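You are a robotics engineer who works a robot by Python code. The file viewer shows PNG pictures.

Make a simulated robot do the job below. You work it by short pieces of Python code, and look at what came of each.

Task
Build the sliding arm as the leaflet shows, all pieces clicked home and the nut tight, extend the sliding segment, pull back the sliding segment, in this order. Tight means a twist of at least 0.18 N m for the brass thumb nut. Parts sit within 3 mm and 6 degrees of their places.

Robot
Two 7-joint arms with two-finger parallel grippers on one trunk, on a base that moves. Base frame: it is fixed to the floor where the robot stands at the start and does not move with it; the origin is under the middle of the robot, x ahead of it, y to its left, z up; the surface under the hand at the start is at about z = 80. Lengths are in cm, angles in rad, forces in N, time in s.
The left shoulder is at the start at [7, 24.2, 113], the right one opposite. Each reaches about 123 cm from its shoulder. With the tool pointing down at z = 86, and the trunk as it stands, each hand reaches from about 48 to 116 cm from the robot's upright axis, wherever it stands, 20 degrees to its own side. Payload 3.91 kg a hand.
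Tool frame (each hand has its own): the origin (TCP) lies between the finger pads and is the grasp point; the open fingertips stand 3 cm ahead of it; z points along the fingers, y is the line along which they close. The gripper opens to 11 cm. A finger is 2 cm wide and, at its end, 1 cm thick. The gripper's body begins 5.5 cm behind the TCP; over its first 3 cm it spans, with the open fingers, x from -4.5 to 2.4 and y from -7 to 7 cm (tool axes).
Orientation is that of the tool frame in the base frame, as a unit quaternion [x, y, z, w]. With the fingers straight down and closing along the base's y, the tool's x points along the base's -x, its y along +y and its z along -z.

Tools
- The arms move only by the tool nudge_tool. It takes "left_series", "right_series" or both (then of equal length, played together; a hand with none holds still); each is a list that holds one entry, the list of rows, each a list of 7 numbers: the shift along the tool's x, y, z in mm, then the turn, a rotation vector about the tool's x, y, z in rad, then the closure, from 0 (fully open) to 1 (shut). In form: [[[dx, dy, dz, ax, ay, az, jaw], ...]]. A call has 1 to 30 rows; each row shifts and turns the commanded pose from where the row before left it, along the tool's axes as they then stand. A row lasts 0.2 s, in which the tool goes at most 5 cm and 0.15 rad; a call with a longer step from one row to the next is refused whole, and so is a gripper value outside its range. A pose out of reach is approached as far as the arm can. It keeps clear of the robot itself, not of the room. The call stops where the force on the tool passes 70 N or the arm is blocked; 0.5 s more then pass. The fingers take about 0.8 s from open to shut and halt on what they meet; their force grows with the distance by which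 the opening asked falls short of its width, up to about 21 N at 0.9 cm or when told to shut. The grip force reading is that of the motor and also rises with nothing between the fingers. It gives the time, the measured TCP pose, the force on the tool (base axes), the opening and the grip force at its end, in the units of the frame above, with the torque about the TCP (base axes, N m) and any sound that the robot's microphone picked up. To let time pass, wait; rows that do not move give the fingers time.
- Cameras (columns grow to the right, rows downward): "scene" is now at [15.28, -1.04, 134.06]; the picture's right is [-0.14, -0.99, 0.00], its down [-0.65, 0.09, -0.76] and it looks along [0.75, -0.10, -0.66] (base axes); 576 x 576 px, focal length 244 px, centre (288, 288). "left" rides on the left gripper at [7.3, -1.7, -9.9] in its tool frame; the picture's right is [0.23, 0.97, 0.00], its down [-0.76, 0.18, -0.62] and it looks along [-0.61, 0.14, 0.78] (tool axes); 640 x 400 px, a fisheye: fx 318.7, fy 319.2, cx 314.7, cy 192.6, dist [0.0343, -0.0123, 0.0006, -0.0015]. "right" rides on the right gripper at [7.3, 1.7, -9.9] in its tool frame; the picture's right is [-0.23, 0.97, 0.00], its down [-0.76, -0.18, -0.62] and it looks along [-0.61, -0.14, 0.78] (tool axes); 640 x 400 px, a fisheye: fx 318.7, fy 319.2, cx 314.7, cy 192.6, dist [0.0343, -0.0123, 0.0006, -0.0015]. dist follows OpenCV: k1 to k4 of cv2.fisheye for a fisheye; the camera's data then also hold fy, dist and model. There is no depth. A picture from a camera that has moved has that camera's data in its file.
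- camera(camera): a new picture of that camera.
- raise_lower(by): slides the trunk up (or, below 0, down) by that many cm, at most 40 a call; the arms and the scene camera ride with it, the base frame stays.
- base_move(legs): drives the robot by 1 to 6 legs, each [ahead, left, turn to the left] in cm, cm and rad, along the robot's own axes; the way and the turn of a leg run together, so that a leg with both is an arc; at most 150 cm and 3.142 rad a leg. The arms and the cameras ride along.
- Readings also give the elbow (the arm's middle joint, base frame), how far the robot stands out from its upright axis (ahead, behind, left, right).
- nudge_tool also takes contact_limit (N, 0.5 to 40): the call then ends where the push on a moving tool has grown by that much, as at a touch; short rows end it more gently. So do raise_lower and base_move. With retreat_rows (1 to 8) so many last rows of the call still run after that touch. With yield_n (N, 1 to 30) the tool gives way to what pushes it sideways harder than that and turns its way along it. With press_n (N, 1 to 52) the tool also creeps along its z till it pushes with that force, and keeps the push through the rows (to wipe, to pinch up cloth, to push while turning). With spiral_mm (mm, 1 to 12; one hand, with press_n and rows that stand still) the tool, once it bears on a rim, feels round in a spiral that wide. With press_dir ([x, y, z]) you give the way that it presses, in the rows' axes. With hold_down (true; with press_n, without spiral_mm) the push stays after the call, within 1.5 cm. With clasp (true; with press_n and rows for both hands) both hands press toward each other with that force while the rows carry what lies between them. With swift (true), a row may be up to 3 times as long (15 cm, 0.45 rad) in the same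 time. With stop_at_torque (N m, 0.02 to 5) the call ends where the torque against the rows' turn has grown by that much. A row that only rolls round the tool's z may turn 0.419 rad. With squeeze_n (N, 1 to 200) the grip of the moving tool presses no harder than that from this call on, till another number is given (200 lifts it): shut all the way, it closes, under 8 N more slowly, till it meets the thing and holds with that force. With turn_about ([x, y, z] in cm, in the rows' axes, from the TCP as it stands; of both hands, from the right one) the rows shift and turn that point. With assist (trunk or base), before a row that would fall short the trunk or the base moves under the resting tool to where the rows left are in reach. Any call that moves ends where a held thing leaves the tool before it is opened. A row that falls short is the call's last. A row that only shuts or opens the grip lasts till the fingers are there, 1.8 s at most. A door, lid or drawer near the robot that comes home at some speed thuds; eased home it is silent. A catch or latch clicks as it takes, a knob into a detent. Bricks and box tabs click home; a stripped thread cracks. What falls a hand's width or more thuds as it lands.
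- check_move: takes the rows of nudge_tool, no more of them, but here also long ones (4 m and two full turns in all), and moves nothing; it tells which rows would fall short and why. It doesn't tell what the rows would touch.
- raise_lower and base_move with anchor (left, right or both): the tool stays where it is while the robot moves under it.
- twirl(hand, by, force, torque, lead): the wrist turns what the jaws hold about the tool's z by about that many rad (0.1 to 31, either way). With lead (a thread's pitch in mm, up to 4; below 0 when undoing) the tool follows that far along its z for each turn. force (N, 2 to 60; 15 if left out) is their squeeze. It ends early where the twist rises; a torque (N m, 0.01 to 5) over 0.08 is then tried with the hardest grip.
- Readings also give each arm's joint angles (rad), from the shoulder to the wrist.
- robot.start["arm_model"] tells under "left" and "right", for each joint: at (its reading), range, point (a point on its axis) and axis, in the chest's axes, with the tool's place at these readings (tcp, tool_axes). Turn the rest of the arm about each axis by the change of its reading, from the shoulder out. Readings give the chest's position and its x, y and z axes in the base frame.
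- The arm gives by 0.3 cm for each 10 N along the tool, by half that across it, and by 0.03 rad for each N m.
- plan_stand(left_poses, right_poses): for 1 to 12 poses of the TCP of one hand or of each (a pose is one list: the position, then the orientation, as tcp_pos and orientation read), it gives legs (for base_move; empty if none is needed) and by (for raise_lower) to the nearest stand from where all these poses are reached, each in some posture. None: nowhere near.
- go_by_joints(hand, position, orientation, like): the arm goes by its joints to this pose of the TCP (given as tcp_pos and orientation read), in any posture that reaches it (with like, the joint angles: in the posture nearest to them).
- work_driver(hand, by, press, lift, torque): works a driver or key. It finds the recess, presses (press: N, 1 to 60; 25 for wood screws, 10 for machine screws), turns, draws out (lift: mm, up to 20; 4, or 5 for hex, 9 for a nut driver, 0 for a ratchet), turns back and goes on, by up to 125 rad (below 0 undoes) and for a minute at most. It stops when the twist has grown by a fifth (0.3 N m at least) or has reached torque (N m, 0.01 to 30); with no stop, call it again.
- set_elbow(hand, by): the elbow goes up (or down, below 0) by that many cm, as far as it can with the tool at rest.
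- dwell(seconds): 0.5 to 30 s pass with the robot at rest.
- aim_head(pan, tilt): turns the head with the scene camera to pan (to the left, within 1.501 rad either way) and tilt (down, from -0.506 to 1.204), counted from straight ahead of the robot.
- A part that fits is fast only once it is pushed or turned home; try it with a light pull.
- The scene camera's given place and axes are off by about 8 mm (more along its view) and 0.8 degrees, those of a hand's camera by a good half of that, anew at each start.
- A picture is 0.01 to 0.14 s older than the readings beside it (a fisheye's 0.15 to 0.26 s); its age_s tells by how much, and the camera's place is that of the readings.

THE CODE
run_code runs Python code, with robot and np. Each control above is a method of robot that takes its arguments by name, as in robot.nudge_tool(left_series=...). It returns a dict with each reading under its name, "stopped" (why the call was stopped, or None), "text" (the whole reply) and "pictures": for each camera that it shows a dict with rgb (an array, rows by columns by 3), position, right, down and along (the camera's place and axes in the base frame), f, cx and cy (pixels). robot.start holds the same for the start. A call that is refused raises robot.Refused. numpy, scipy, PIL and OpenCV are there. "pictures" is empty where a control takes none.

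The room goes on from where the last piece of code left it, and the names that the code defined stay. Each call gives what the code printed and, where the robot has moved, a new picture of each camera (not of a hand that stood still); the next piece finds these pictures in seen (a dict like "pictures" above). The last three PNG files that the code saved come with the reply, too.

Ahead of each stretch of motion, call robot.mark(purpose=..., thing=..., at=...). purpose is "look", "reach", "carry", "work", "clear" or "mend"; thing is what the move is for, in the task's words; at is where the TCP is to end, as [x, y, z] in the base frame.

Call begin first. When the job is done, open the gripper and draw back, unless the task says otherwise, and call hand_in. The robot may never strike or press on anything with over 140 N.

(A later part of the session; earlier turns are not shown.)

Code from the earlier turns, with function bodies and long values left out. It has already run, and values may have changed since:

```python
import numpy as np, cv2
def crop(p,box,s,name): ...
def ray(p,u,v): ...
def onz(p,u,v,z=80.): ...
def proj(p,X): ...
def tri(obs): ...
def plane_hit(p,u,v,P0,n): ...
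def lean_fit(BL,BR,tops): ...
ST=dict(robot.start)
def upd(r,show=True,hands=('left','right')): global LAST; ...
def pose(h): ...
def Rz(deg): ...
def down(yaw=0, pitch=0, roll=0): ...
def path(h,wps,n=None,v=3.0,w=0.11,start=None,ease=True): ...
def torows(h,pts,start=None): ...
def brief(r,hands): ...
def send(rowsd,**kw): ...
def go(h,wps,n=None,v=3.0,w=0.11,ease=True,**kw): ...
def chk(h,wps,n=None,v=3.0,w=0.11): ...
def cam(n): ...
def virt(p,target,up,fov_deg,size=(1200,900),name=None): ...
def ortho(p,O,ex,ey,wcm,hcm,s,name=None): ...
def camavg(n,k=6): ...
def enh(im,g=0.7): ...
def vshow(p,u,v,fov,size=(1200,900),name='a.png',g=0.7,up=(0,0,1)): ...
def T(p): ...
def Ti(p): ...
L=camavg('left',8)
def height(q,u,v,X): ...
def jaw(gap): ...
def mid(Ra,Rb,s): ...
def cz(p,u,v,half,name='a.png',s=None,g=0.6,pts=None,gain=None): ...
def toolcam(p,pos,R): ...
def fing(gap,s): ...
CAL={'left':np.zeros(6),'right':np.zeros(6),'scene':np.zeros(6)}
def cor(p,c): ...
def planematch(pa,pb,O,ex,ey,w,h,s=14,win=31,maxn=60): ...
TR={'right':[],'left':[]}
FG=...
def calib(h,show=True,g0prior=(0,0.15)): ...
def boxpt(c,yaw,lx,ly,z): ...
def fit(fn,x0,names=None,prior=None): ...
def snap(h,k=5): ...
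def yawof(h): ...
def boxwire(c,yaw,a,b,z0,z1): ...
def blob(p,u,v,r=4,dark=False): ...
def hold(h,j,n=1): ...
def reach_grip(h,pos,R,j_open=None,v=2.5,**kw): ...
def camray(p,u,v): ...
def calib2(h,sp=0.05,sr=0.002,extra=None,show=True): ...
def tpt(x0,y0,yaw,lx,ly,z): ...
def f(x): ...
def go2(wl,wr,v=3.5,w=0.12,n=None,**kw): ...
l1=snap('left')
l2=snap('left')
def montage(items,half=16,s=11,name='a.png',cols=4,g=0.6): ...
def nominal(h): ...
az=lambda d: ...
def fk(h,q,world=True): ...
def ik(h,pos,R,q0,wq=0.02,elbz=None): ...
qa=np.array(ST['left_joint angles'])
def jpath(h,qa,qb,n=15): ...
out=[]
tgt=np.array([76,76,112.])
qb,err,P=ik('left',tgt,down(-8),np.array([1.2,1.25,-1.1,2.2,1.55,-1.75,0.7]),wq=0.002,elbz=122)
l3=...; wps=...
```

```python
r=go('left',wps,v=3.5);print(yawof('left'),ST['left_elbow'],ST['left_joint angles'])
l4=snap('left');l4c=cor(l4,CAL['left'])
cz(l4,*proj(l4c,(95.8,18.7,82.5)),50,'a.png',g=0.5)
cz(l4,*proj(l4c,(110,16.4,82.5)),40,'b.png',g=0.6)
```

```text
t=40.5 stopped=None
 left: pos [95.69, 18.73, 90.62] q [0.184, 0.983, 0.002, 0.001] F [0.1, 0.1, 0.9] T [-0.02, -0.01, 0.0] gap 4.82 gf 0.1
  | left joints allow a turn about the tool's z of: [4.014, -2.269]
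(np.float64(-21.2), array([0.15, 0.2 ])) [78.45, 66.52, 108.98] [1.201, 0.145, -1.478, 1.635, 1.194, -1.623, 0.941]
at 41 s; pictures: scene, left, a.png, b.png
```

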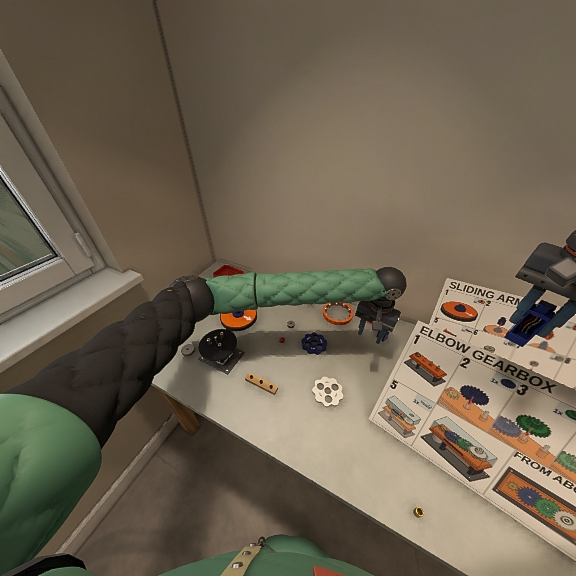

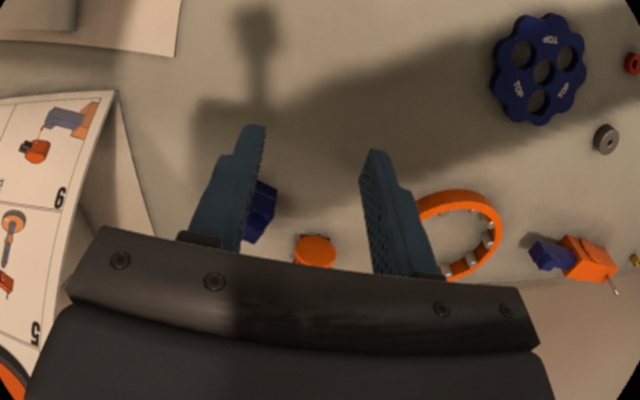

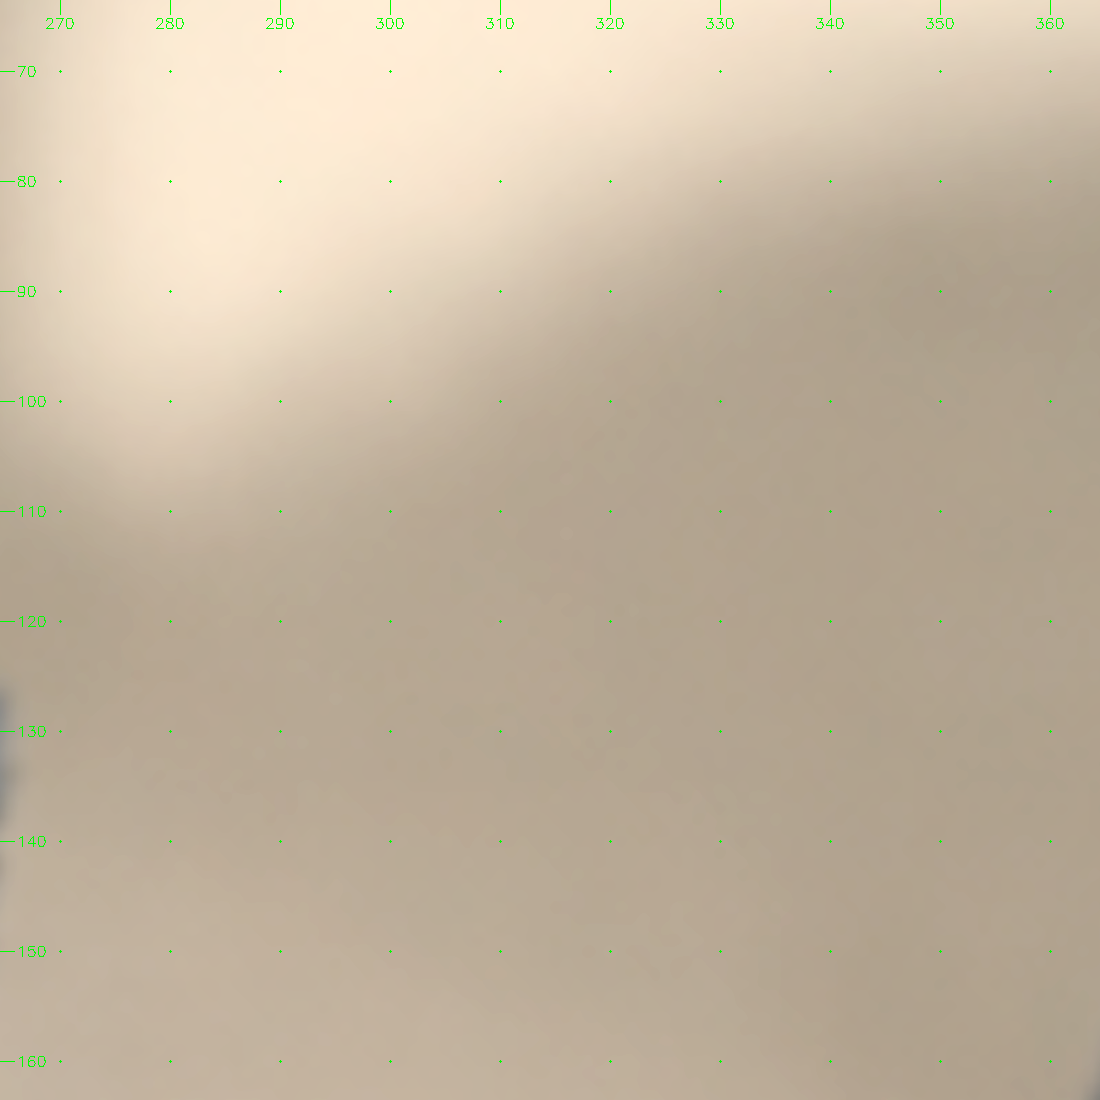

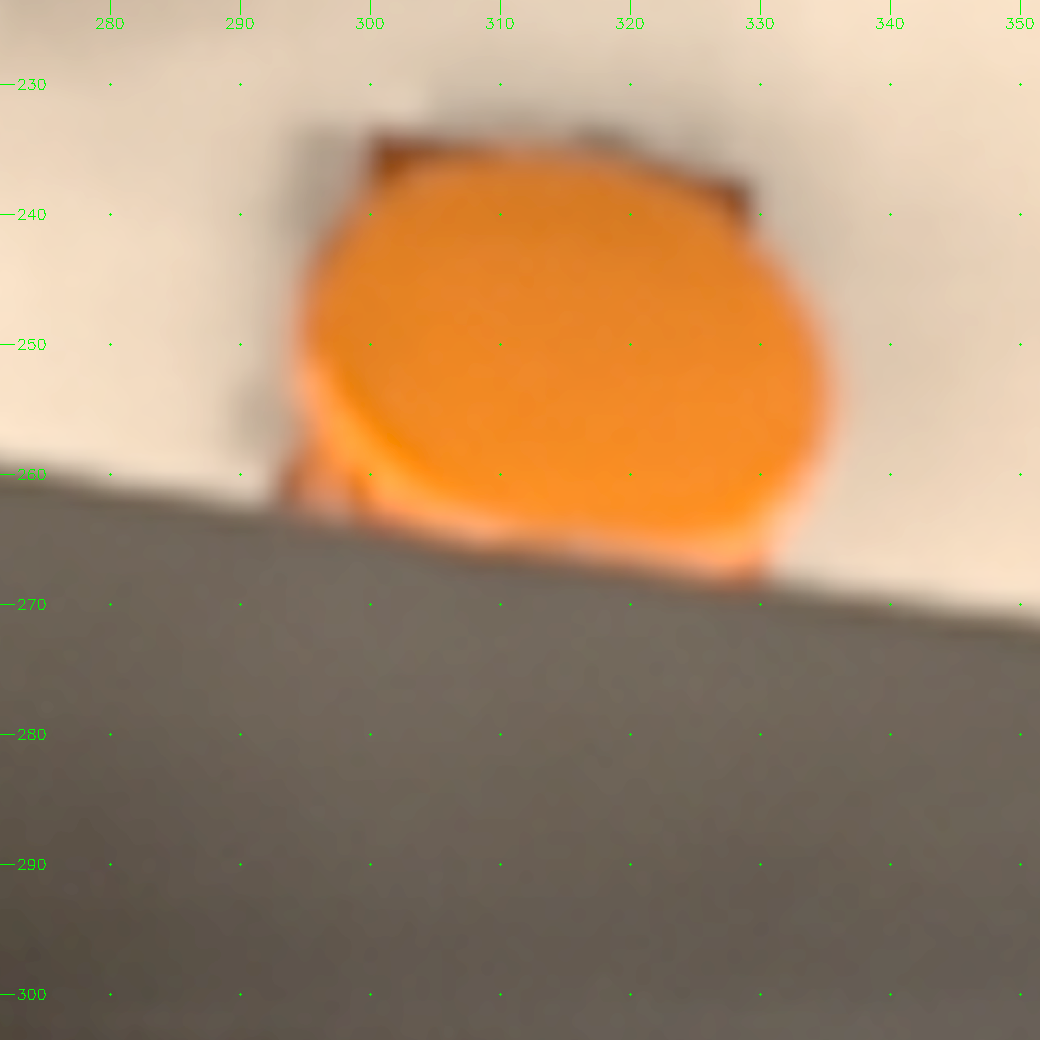

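```python
l3c=cor(l3,CAL['left'])
print('before',onz(l3c,19,157,82),proj(l3c,(95.8,18.7,82)))
print('now',onz(l4c,260,210,81.5))
print('blue disc',onz(l4c,541,71,80.5),onz(l3c,81,147,80.5),'wS',onz(l4c,609,142,81.1))
cz(l4,262,210,45,'a.png',g=0.5)
s6=snap('scene',6);cz(s6,375,345,45,'b.png',g=0.6)
rr2=snap('right');cz(rr2,520,50,(70,50),'c.png')
print(LAST['text'])
```

```text
before [96.04 18.38 82.  ] [ 19.53 156.03]
now [103.87  13.02  81.5 ]
blue disc [94.61 35.71 80.5 ] [94.33 35.84 80.5 ] wS [101.06  45.69  81.1 ]
clock: 40.5
left_tcp_pos: [95.69, 18.73, 90.62]
left_orientation: [0.184, 0.983, 0.002, 0.001]
left_ft_force: [0.1, 0.1, 0.9]
left_ft_torque: [-0.02, -0.01, 0.0]
left_finger_gap: 4.82
left_gripper_force: 0.1
left_joint angles: [1.201, 0.145, -1.478, 1.635, 1.194, -1.623, 0.941]
left_elbow: [78.45, 66.52, 108.98]
right_tcp_pos: [77.96, -0.74, 120.72]
right_orientation: [0.312, 0.95, 0.001, 0.003]
right_ft_force: [-0.2, -0.5, 0.0]
right_ft_torque: [-0.01, 0.01, -0.02]
right_finger_gap: 2.75
right_gripper_force: 21.2
right_joint angles: [1.669, 1.435, -1.346, 2.445, -1.328, 1.761, -1.323]
right_elbow: [55.12, -43.95, 130.44]
left joints allow a turn about the tool's z of: [4.014, -2.269]
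trunk travel left (down, up): [-72.6, 21.4]
robot x, y, heading: [25.35, 29.66, 0.147]
stands out: [72.2, 27.0, 34.8, 86.3]
chest position: [27.01, 29.29, 127.97]
chest axes: [[0.9887, 0.1497, -0.0081], [-0.1497, 0.9887, 0.0044], [0.0086, -0.0032, 1.0]]
head pan, tilt: [0.098, 0.702]
at 41 s; pictures: a.png, b.png, c.png
```

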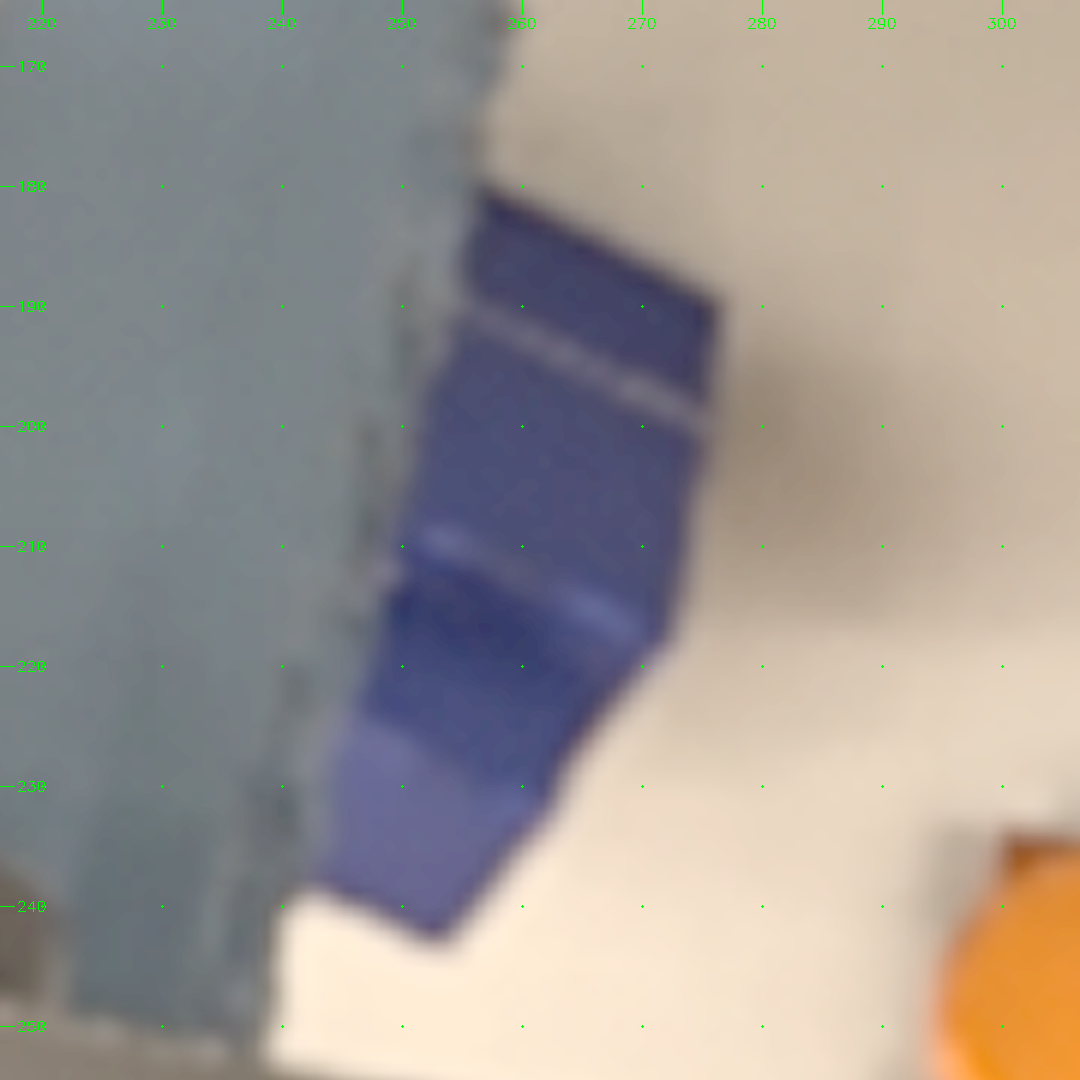

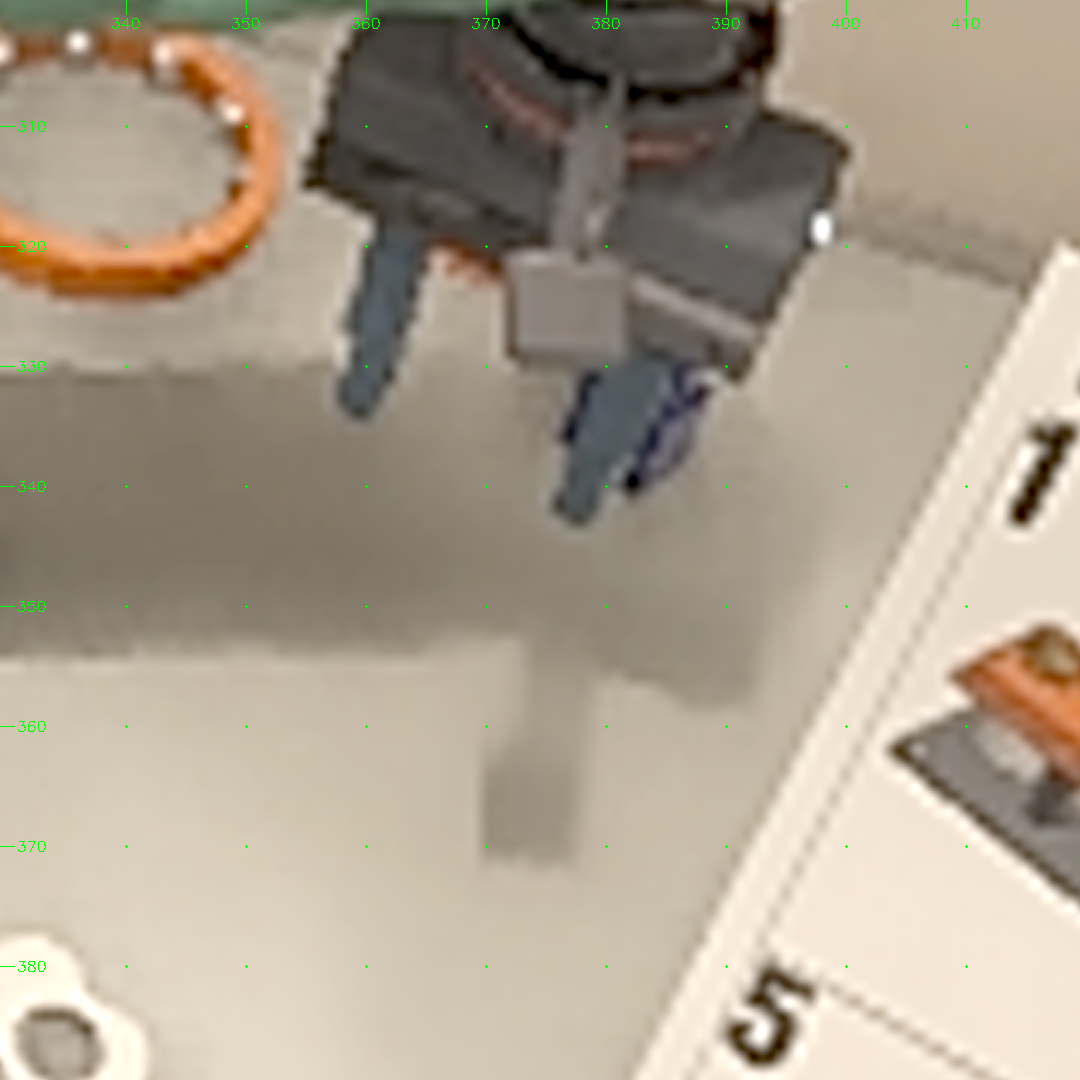

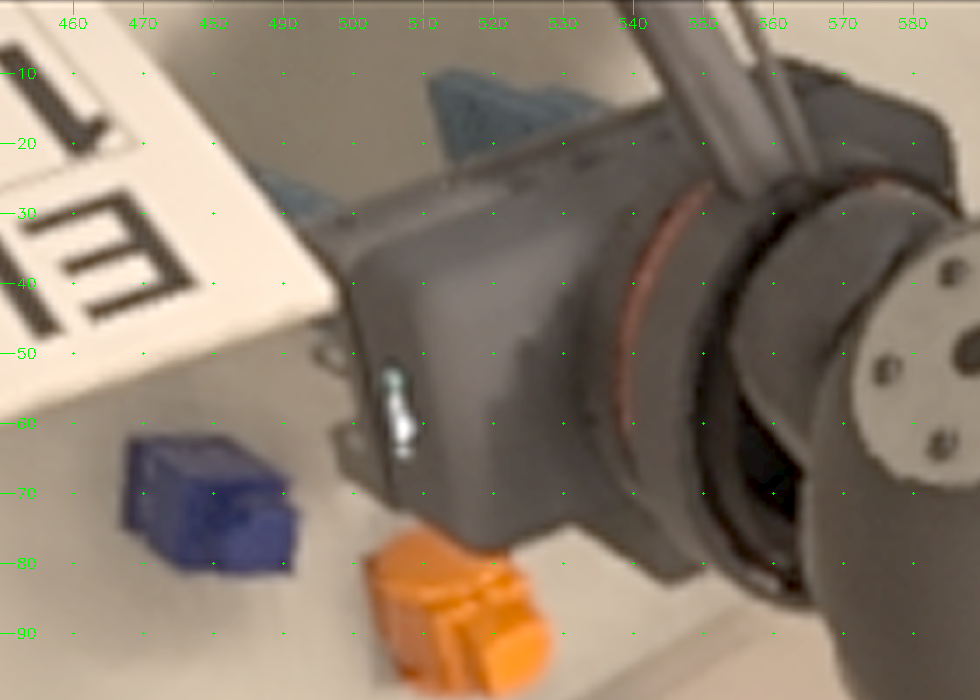

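```python
rr2c=cor(rr2,CAL['right'])
cz(rr2,480,72,22,'a.png',g=0.45)
# local frame: +x = forward (away from the robot), +y = left
obs=[(l4c,-1,1,0,276.7,189.3),(l4c,-1,1,1,272,218.5),(rr2c,-1,-1,0,468,61.5),(rr2c,1,-1,0,467,75),(rr2c,1,-1,1,475,81.7),(rr2c,-1,1,1,490.5,68),(rr2c,-1,1,0,482,61.7)]
def f(x):
    cx,cy,yaw,a,b,H=x;r=[]
    for p,sx,sy,t,u,v in obs: r+=list(proj(p,boxpt((cx,cy),yaw,sx*a/2,sy*b/2,80.1+t*H))-[u,v])
    d=onz(l4c,276.7,189.3,80.1)-onz(l4c,257,179.7,80.1)
    r+=[(az(d)-90-yaw)/1.5,(a-2.5)/0.1,(b-2.8)/0.1]
    return np.array(r)
xc=fit(f,[103.7,13.2,-30,2.5,2.8,3.2],'cx cy yaw a b H'.split())
cz(l4,262,210,45,'b.png',g=0.5,pts=[proj(l4c,w) for w in boxwire(xc[:2],xc[2],xc[3],xc[4],80.1,80.1+xc[5])])
```

```text
fit {'cx': 103.14, 'cy': 12.61, 'yaw': -41.0, 'a': 2.47, 'b': 2.73, 'H': 3.43} 
 sd [0.04, 0.03, 0.63, 0.04, 0.04, 0.06] 
 res [-0.1, 0.6, 0.5, 0.1, -0.6, 0.0, -0.5, 0.1, -0.1, 0.4, 0.2, -0.5, -0.5, -0.5, 0.0, -0.3, -0.7]
at 41 s; pictures: a.png, b.png
```

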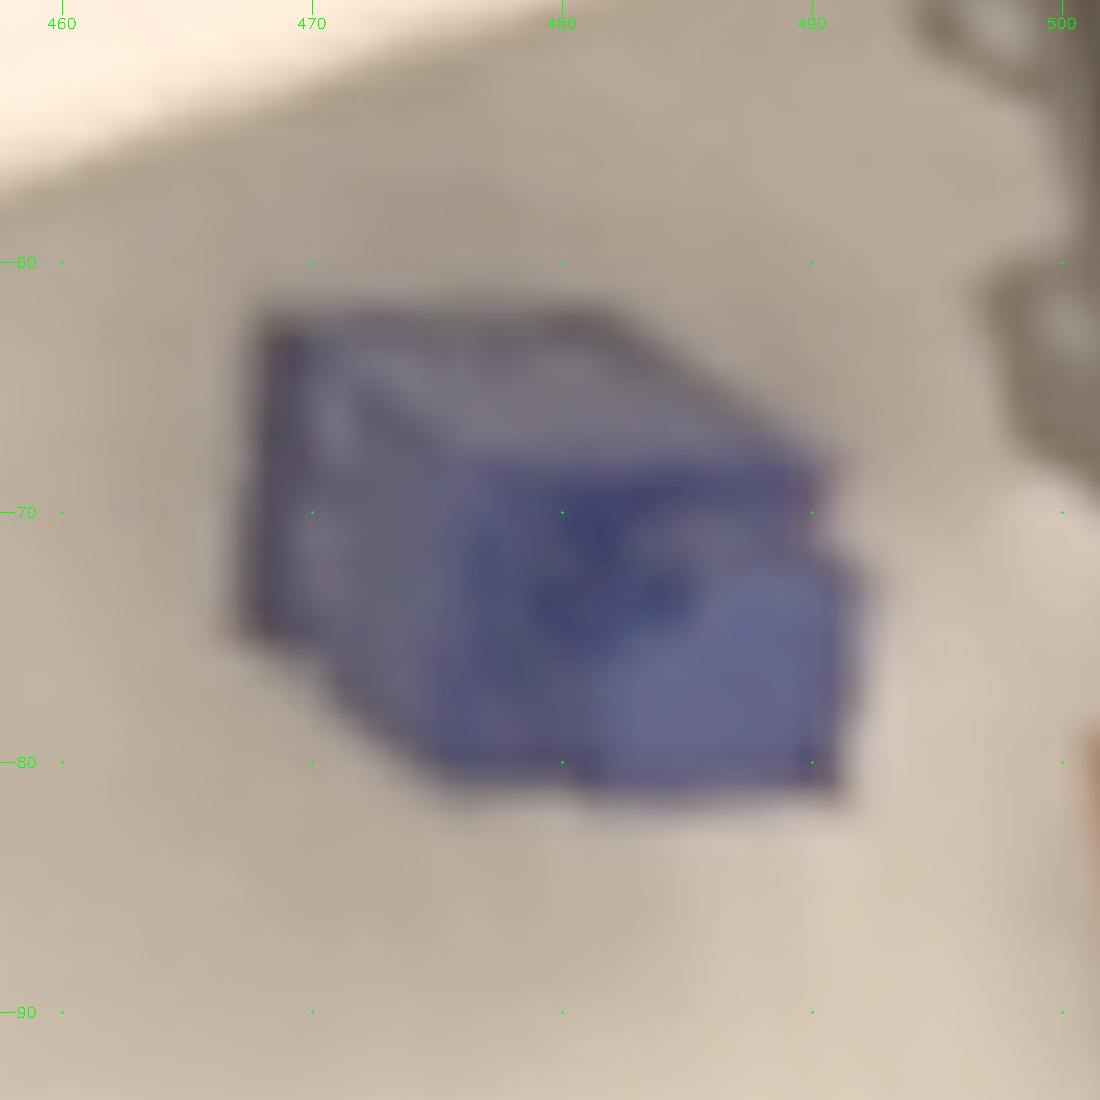

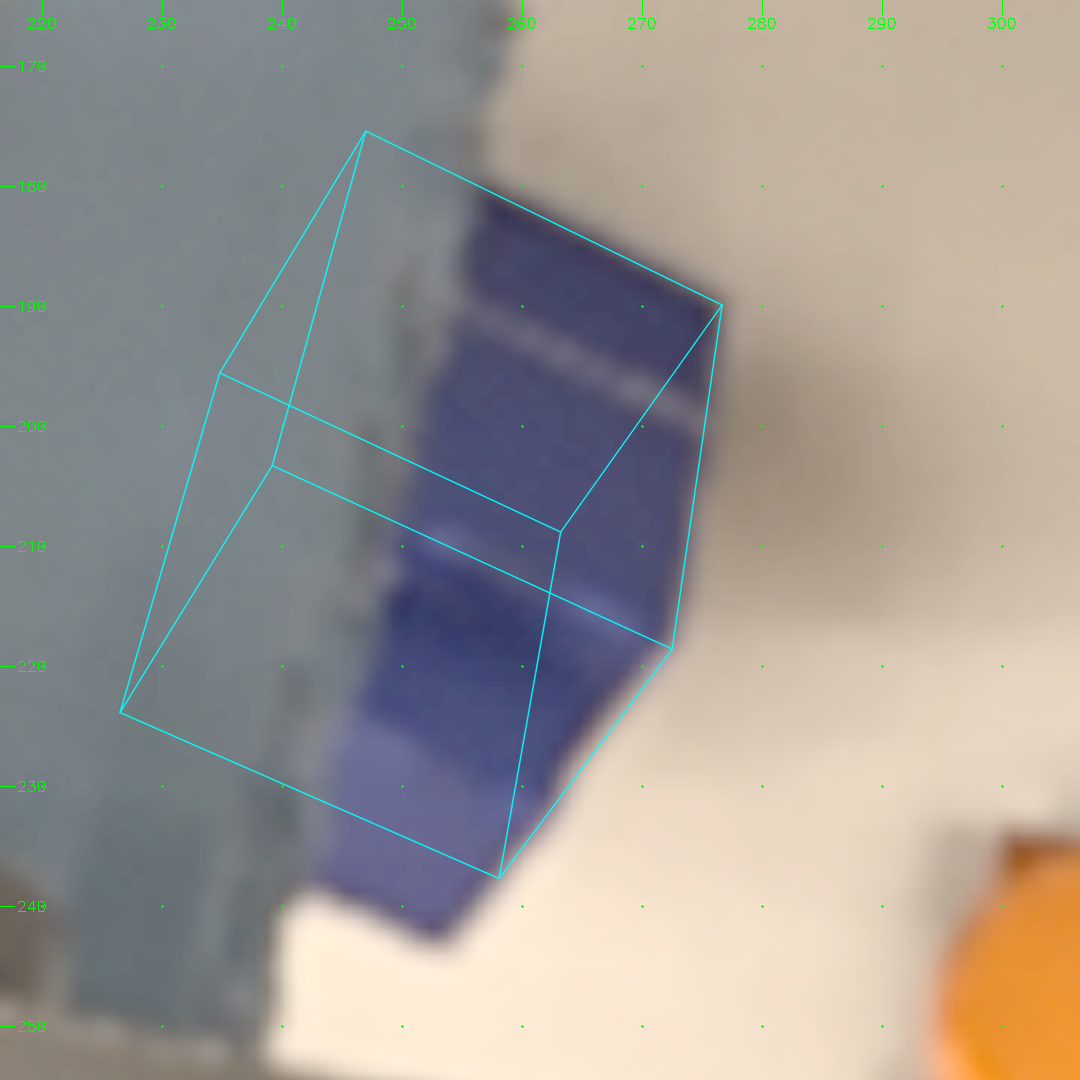

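```python
robot.mark(purpose="reach",thing="short blue column",at=[103.1,12.6,83.8])
wps=[((102.3,13.3,89.8),down(-39),None),((103.14,12.61,88.6),down(-41),jaw(4.6))]
c=chk('left',wps+[((103.14,12.61,83.7),down(-41))],v=2.5)
if 'every row is in reach' in c['text']:
    r=go('left',wps,v=2.5);print(yawof('left'),ST['left_elbow'],ST['left_joint angles'])
    l5=snap('left');l5c=cor(l5,CAL['left'])
    cz(l5,*proj(l5c,(103.14,12.61,82.5)),50,'a.png',g=0.5)
    cz(l5,*proj(l5c,(103.14,12.61,82.5)),50,'b.png',g=0.5,pts=[proj(l5c,w) for w in boxwire(xc[:2],xc[2],xc[3],xc[4],80.1,80.1+xc[5])])
```

```text
9 every row is in reach
t=42.7 stopped=None
 left: pos [103.12, 12.59, 88.4] q [0.35, 0.937, -0.002, 0.0] F [1.3, 0.4, 0.2] T [-0.04, 0.0, 0.02] gap 4.6 gf 0.1
  | left joints allow a turn about the tool's z of: [3.491, -2.967]
(np.float64(-40.96), array([-0.08, -0.21])) [80.23, 57.76, 110.36] [1.232, -0.012, -1.51, 1.332, 1.222, -1.545, 0.471]
at 43 s; pictures: scene, left, a.png, b.png
```

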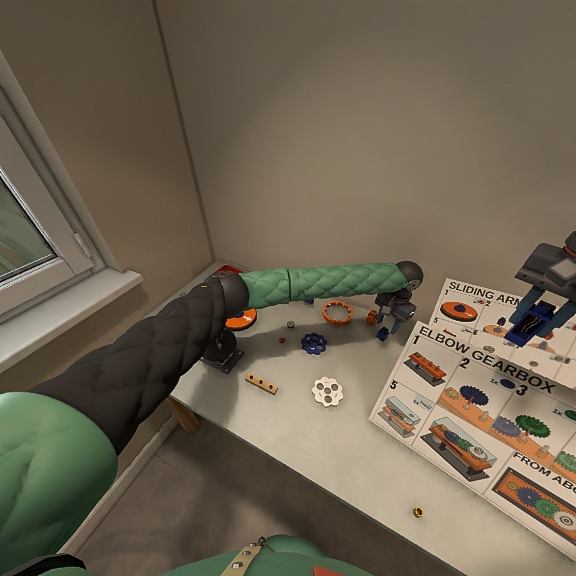

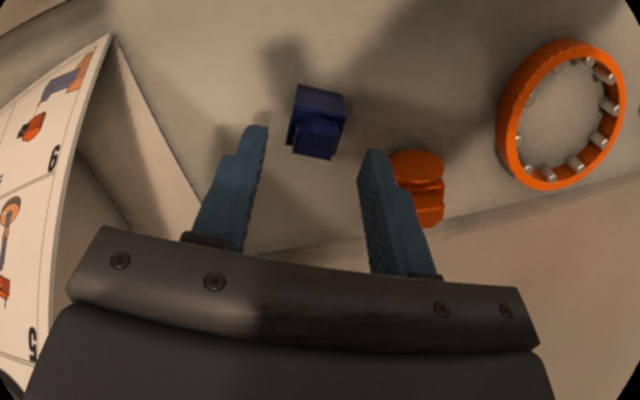

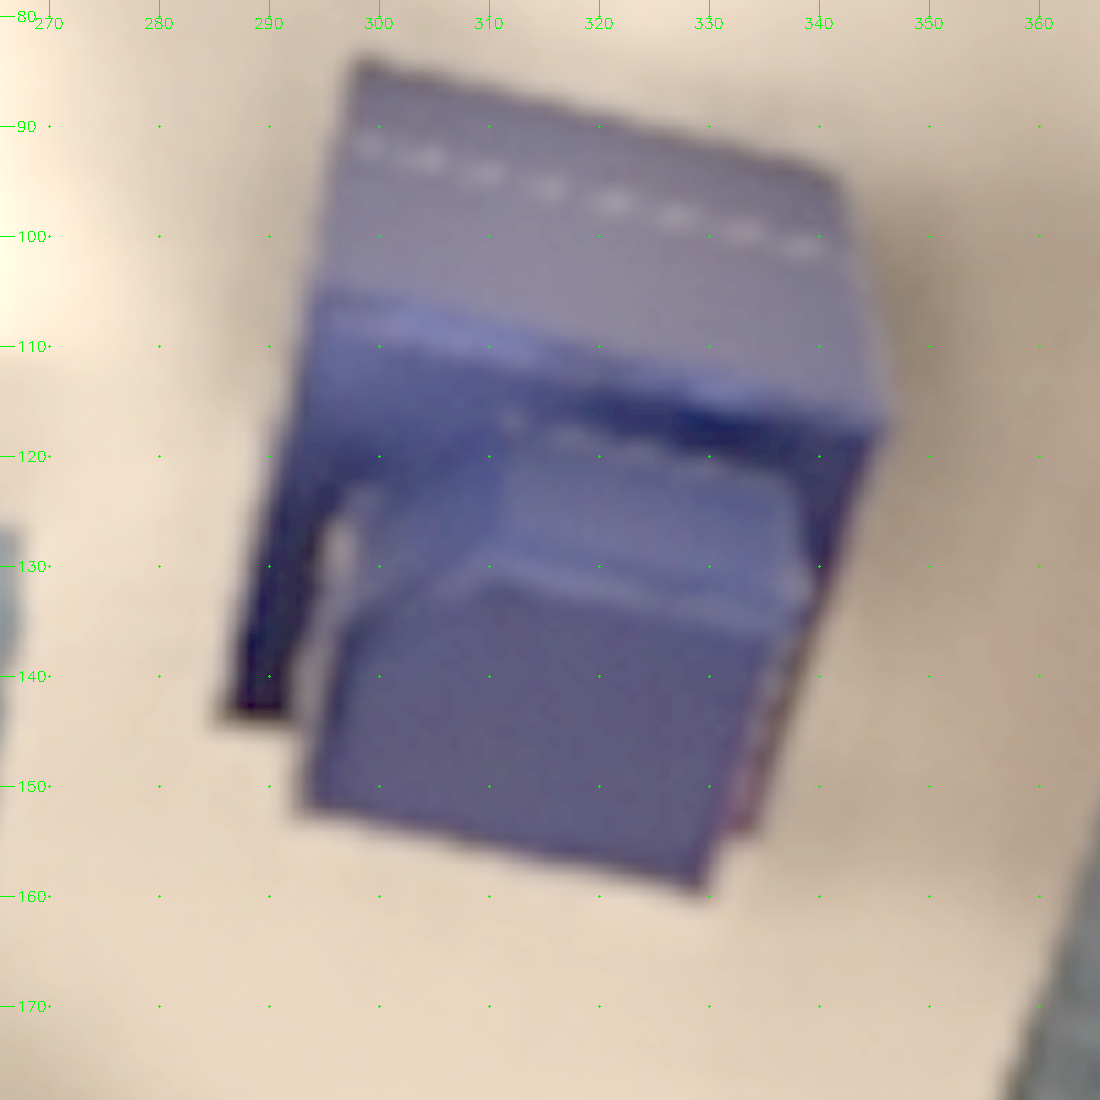

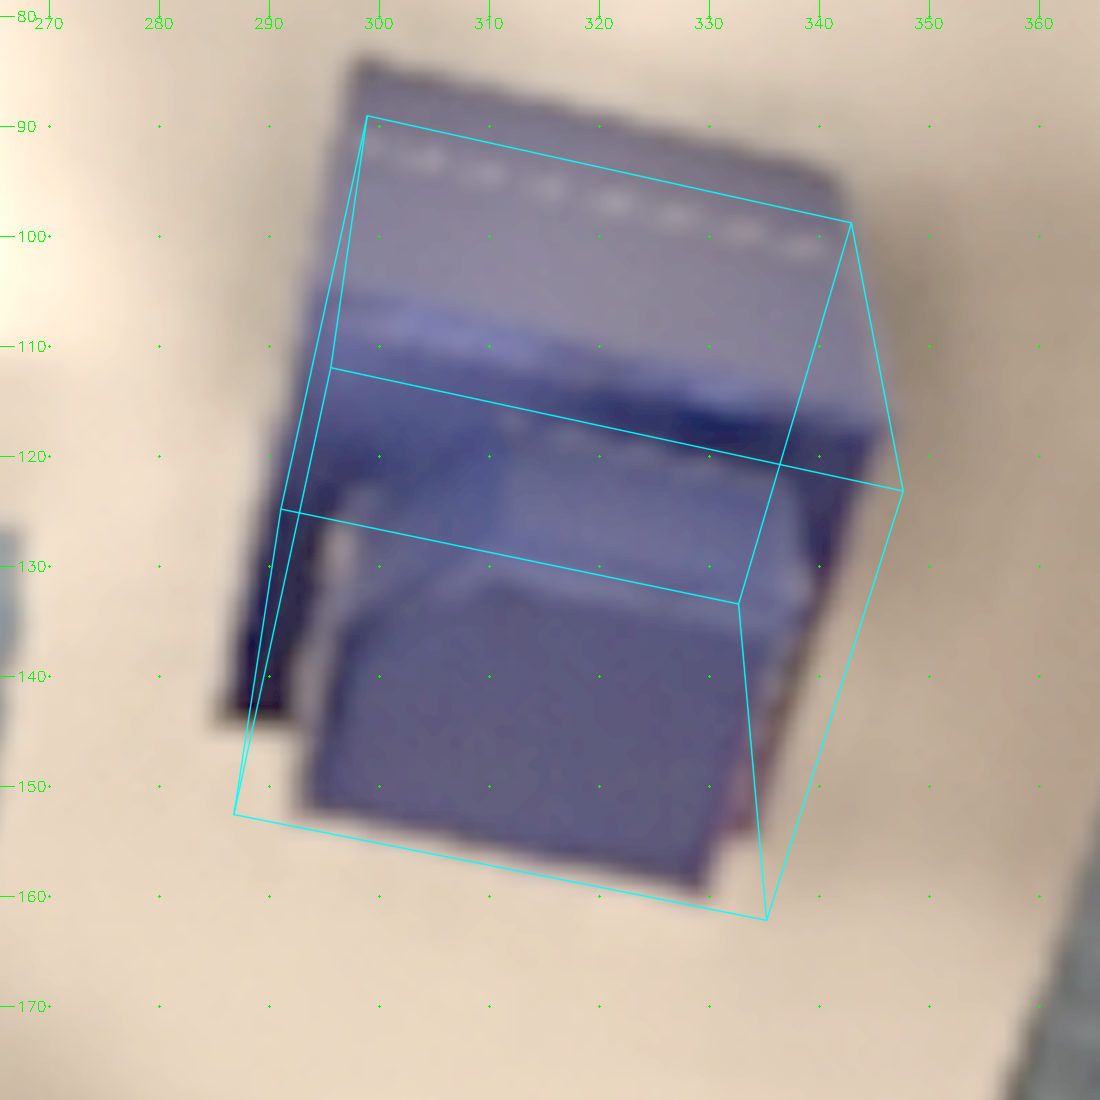

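```python
montage([(l4,550,41),(l4,518,89),(l4,563,90),(l4,609,142),(l3,314,82),(l3,194,91),(l3,230,101),(l3,207,124),(l3,97,39),(l3,117,43),(l3,137,47),(l3,208,109)],name='a.png')
montage([(l5,267,127),(l5,264,160),(l5,370,150),(l5,357,183),(l5,111,33),(l4,115,90),(l2,33,42),(l4,174,57),(l2,50,36),(l5,545,178),(l5,610,108),(l4,489,245)],name='b.png')
```

```text
at 43 s; pictures: a.png, b.png
```

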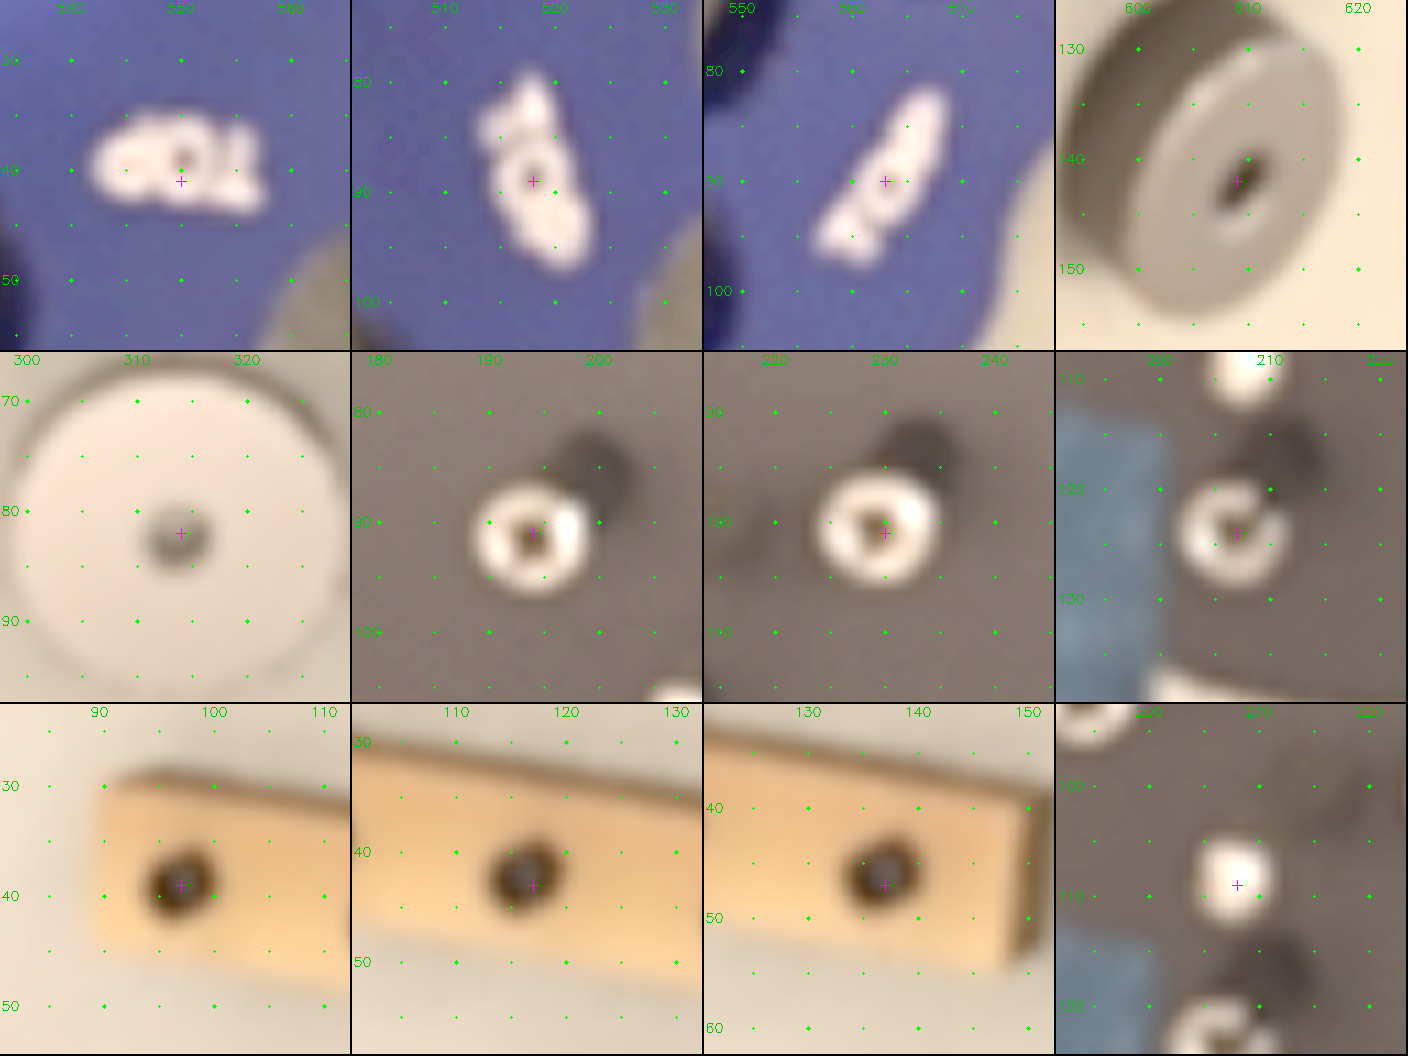

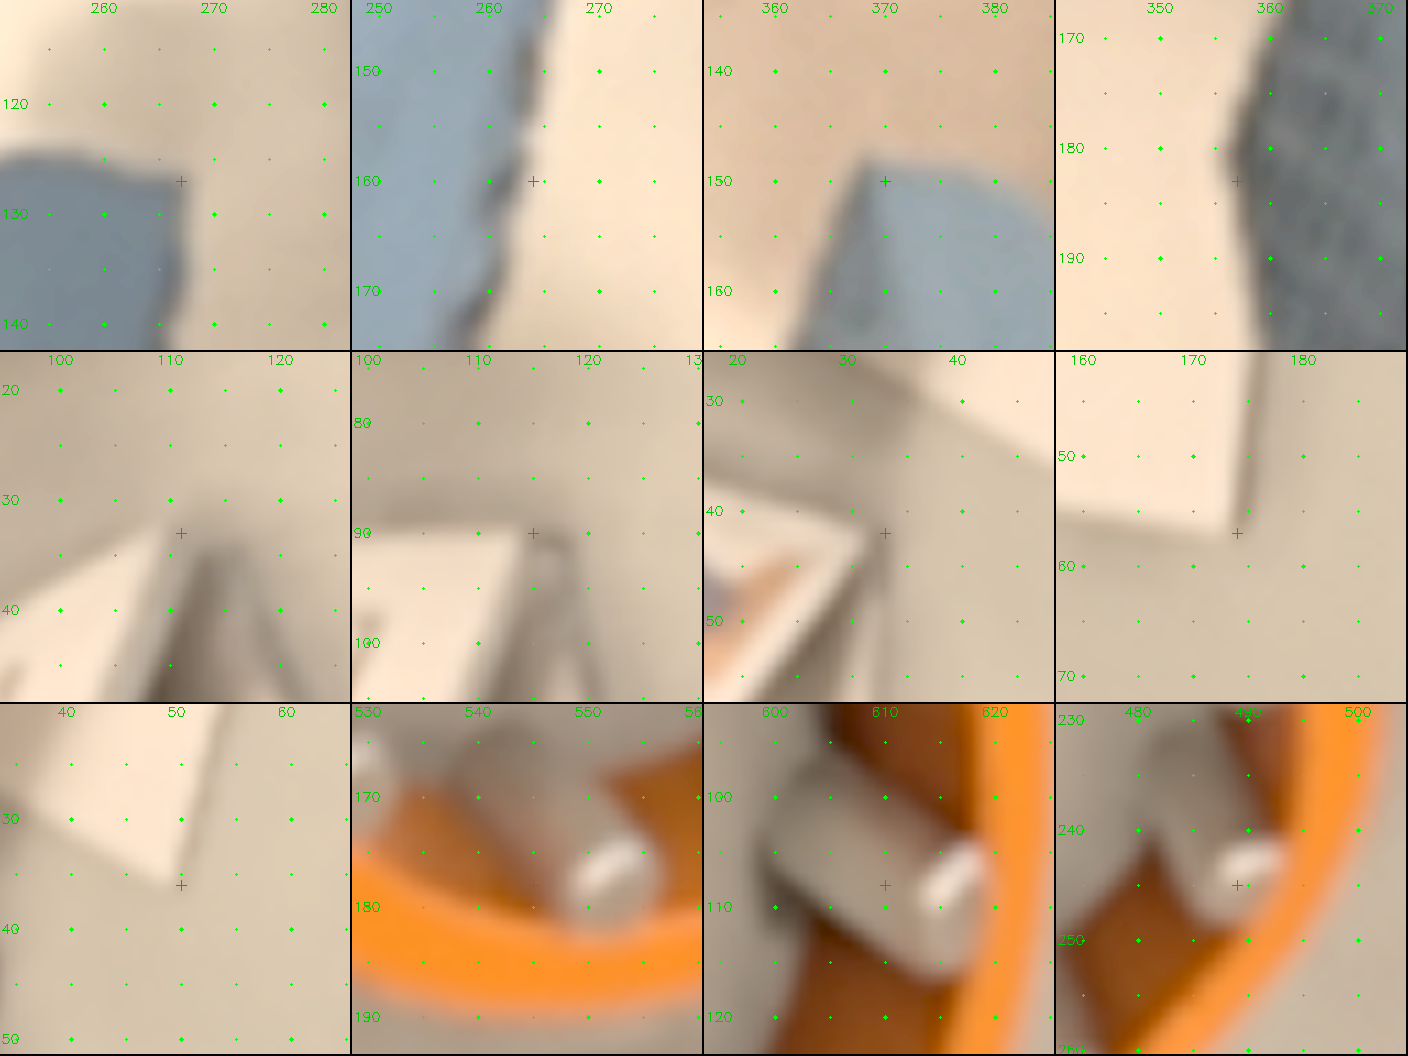

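```python
tl=TR['left']
tl[0].append((l4,609.3,142.6));tl[1].append((l3,313.7,82.6));tl[2].append((l3,193.8,91.5));tl[3].append((l3,206.7,123.9));tl[4].append((l3,207.9,108.4))
tl[5].append((l3,96.9,39));tl[6].append((l3,116.5,42.2));tl[7].append((l3,137,45.9))
tl[8].append((l4,550,39.2));tl[9].append((l4,518.2,88.6));tl[10].append((l4,563.2,90.1))
tl+=[[(l5,110,31.7),(l4,114.5,89),(l2,31.8,41.8)],[(l4,173.5,57.6),(l2,49.3,36.3)],[(l4,276.7,189.3),(l5,341.8,93.8)],[(l4,253.8,243.7),(l5,330,160.3)],[(l4,272,218.5),(l5,346.8,117.3)]]
FG['left']+=[(4.6,-1,1,267.8,126.5),(4.6,1,1,367.8,147.3),(4.6,1,-1,355.7,180.5)]
X=calib2('left');print(X[-5:],X[:2])
l4c=cor(l4,CAL['left']);l5c=cor(l5,CAL['left']);l3c=cor(l3,CAL['left']);l2c=cor(l2,CAL['left']);l1c=cor(l1,CAL['left']);Lc=cor(L,CAL['left'])
obs=[(l5c,-1,-1,0,297.7,83),(l5c,-1,1,0,341.8,93.8),(l5c,-1,-1,1,293.7,106),(l5c,-1,1,1,346.8,117.3),(l5c,1,-1,1,285,144.3),(l5c,1,1,1,334.5,154.6),(l4c,-1,1,0,276.7,189.3),(l4c,-1,1,1,272,218.5)]
def f(x):
    cx,cy,yaw,a,b,H=x;r=[]
    for p,sx,sy,t,u,v in obs: r+=list(proj(p,boxpt((cx,cy),yaw,sx*a/2,sy*b/2,80.1+t*H))-[u,v])
    return np.array(r)
xc=fit(f,[103.7,13.2,-30,2.5,2.8,3.2],'cx cy yaw a b H'.split())
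```

```text
x [0.117, -0.2863, -0.4346, 0.0031, -0.0057, -0.0006, 0.1068, 0.01, -0.0073]
sd [0.0365, 0.0745, 0.1327, 0.0026, 0.0021, 0.0018, 0.0317, 0.0976, 0.016]
cost 11.462720165590632 px rms 0.19903859027261175 finger res [0.0, -0.3, -0.1, 1.0, -1.1, 0.5, 0.5, 0.1, -0.2, -0.2, 0.4, -0.3, 0.3, -0.7]
tool-frame cam [  7.82  -1.7  -10.03] pose dev [[-0.01, 0.01, -0.01, -0.02, -0.03, 0.03], [0.02, 0.01, 0.01, -0.05, 0.07, 0.05], [-0.01, -0.0, -0.02, 0.05, -0.11, -0.05], [-0.01, -0.01, 0.02, 0.01, -0.01, -0.01], [0.01, -0.01, 0.0, 0.03, 0.04, 0.01], [0.0, 0.01, -0.0, -0.01, 0.01, -0.01]]
[[ 91.79   4.63  80.65]
 [ 90.95   9.78  80.09]
 [102.61  14.6   80.61]
 [103.7   13.09  85.28]
 [102.54  14.62  84.09]] [[100.96  45.39  81.27]
 [ 81.69  76.3   81.35]]
fit {'cx': 102.7, 'cy': 12.78, 'yaw': -42.27, 'a': 2.22, 'b': 2.74, 'H': 3.56} 
 sd [0.02, 0.02, 0.37, 0.03, 0.02, 0.05] 
 res [-0.0, 0.2, 0.3, 0.2, 0.1, 0.2, -0.0, 1.5, -0.1, -0.3, 0.0, 0.3, 0.2, -2.2, 0.4, -1.5]
at 43 s; pictures: none, as the robot has not moved
```

```python
r=reach_grip('left',(102.78,12.76,83.9),down(-42.2),v=2.0)
print(yawof('left'),ST['left_elbow'])
l6=snap('left');l6c=cor(l6,CAL['left'])
cz(l6,312,185,70,'a.png',g=0.5)
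```

```text
t=44.8 stopped=None
 left: pos [102.8, 12.72, 84.1] q [0.362, 0.932, 0.002, -0.001] F [0.4, 1.0, 0.3] T [0.03, 0.02, -0.01] gap 2.73 gf 21.4
  | left joints allow a turn about the tool's z of: [3.316, -2.967]
(np.float64(-42.45), array([-0.02,  0.26])) [79.74, 57.77, 108.6]
at 45 s; pictures: scene, left, a.png
```

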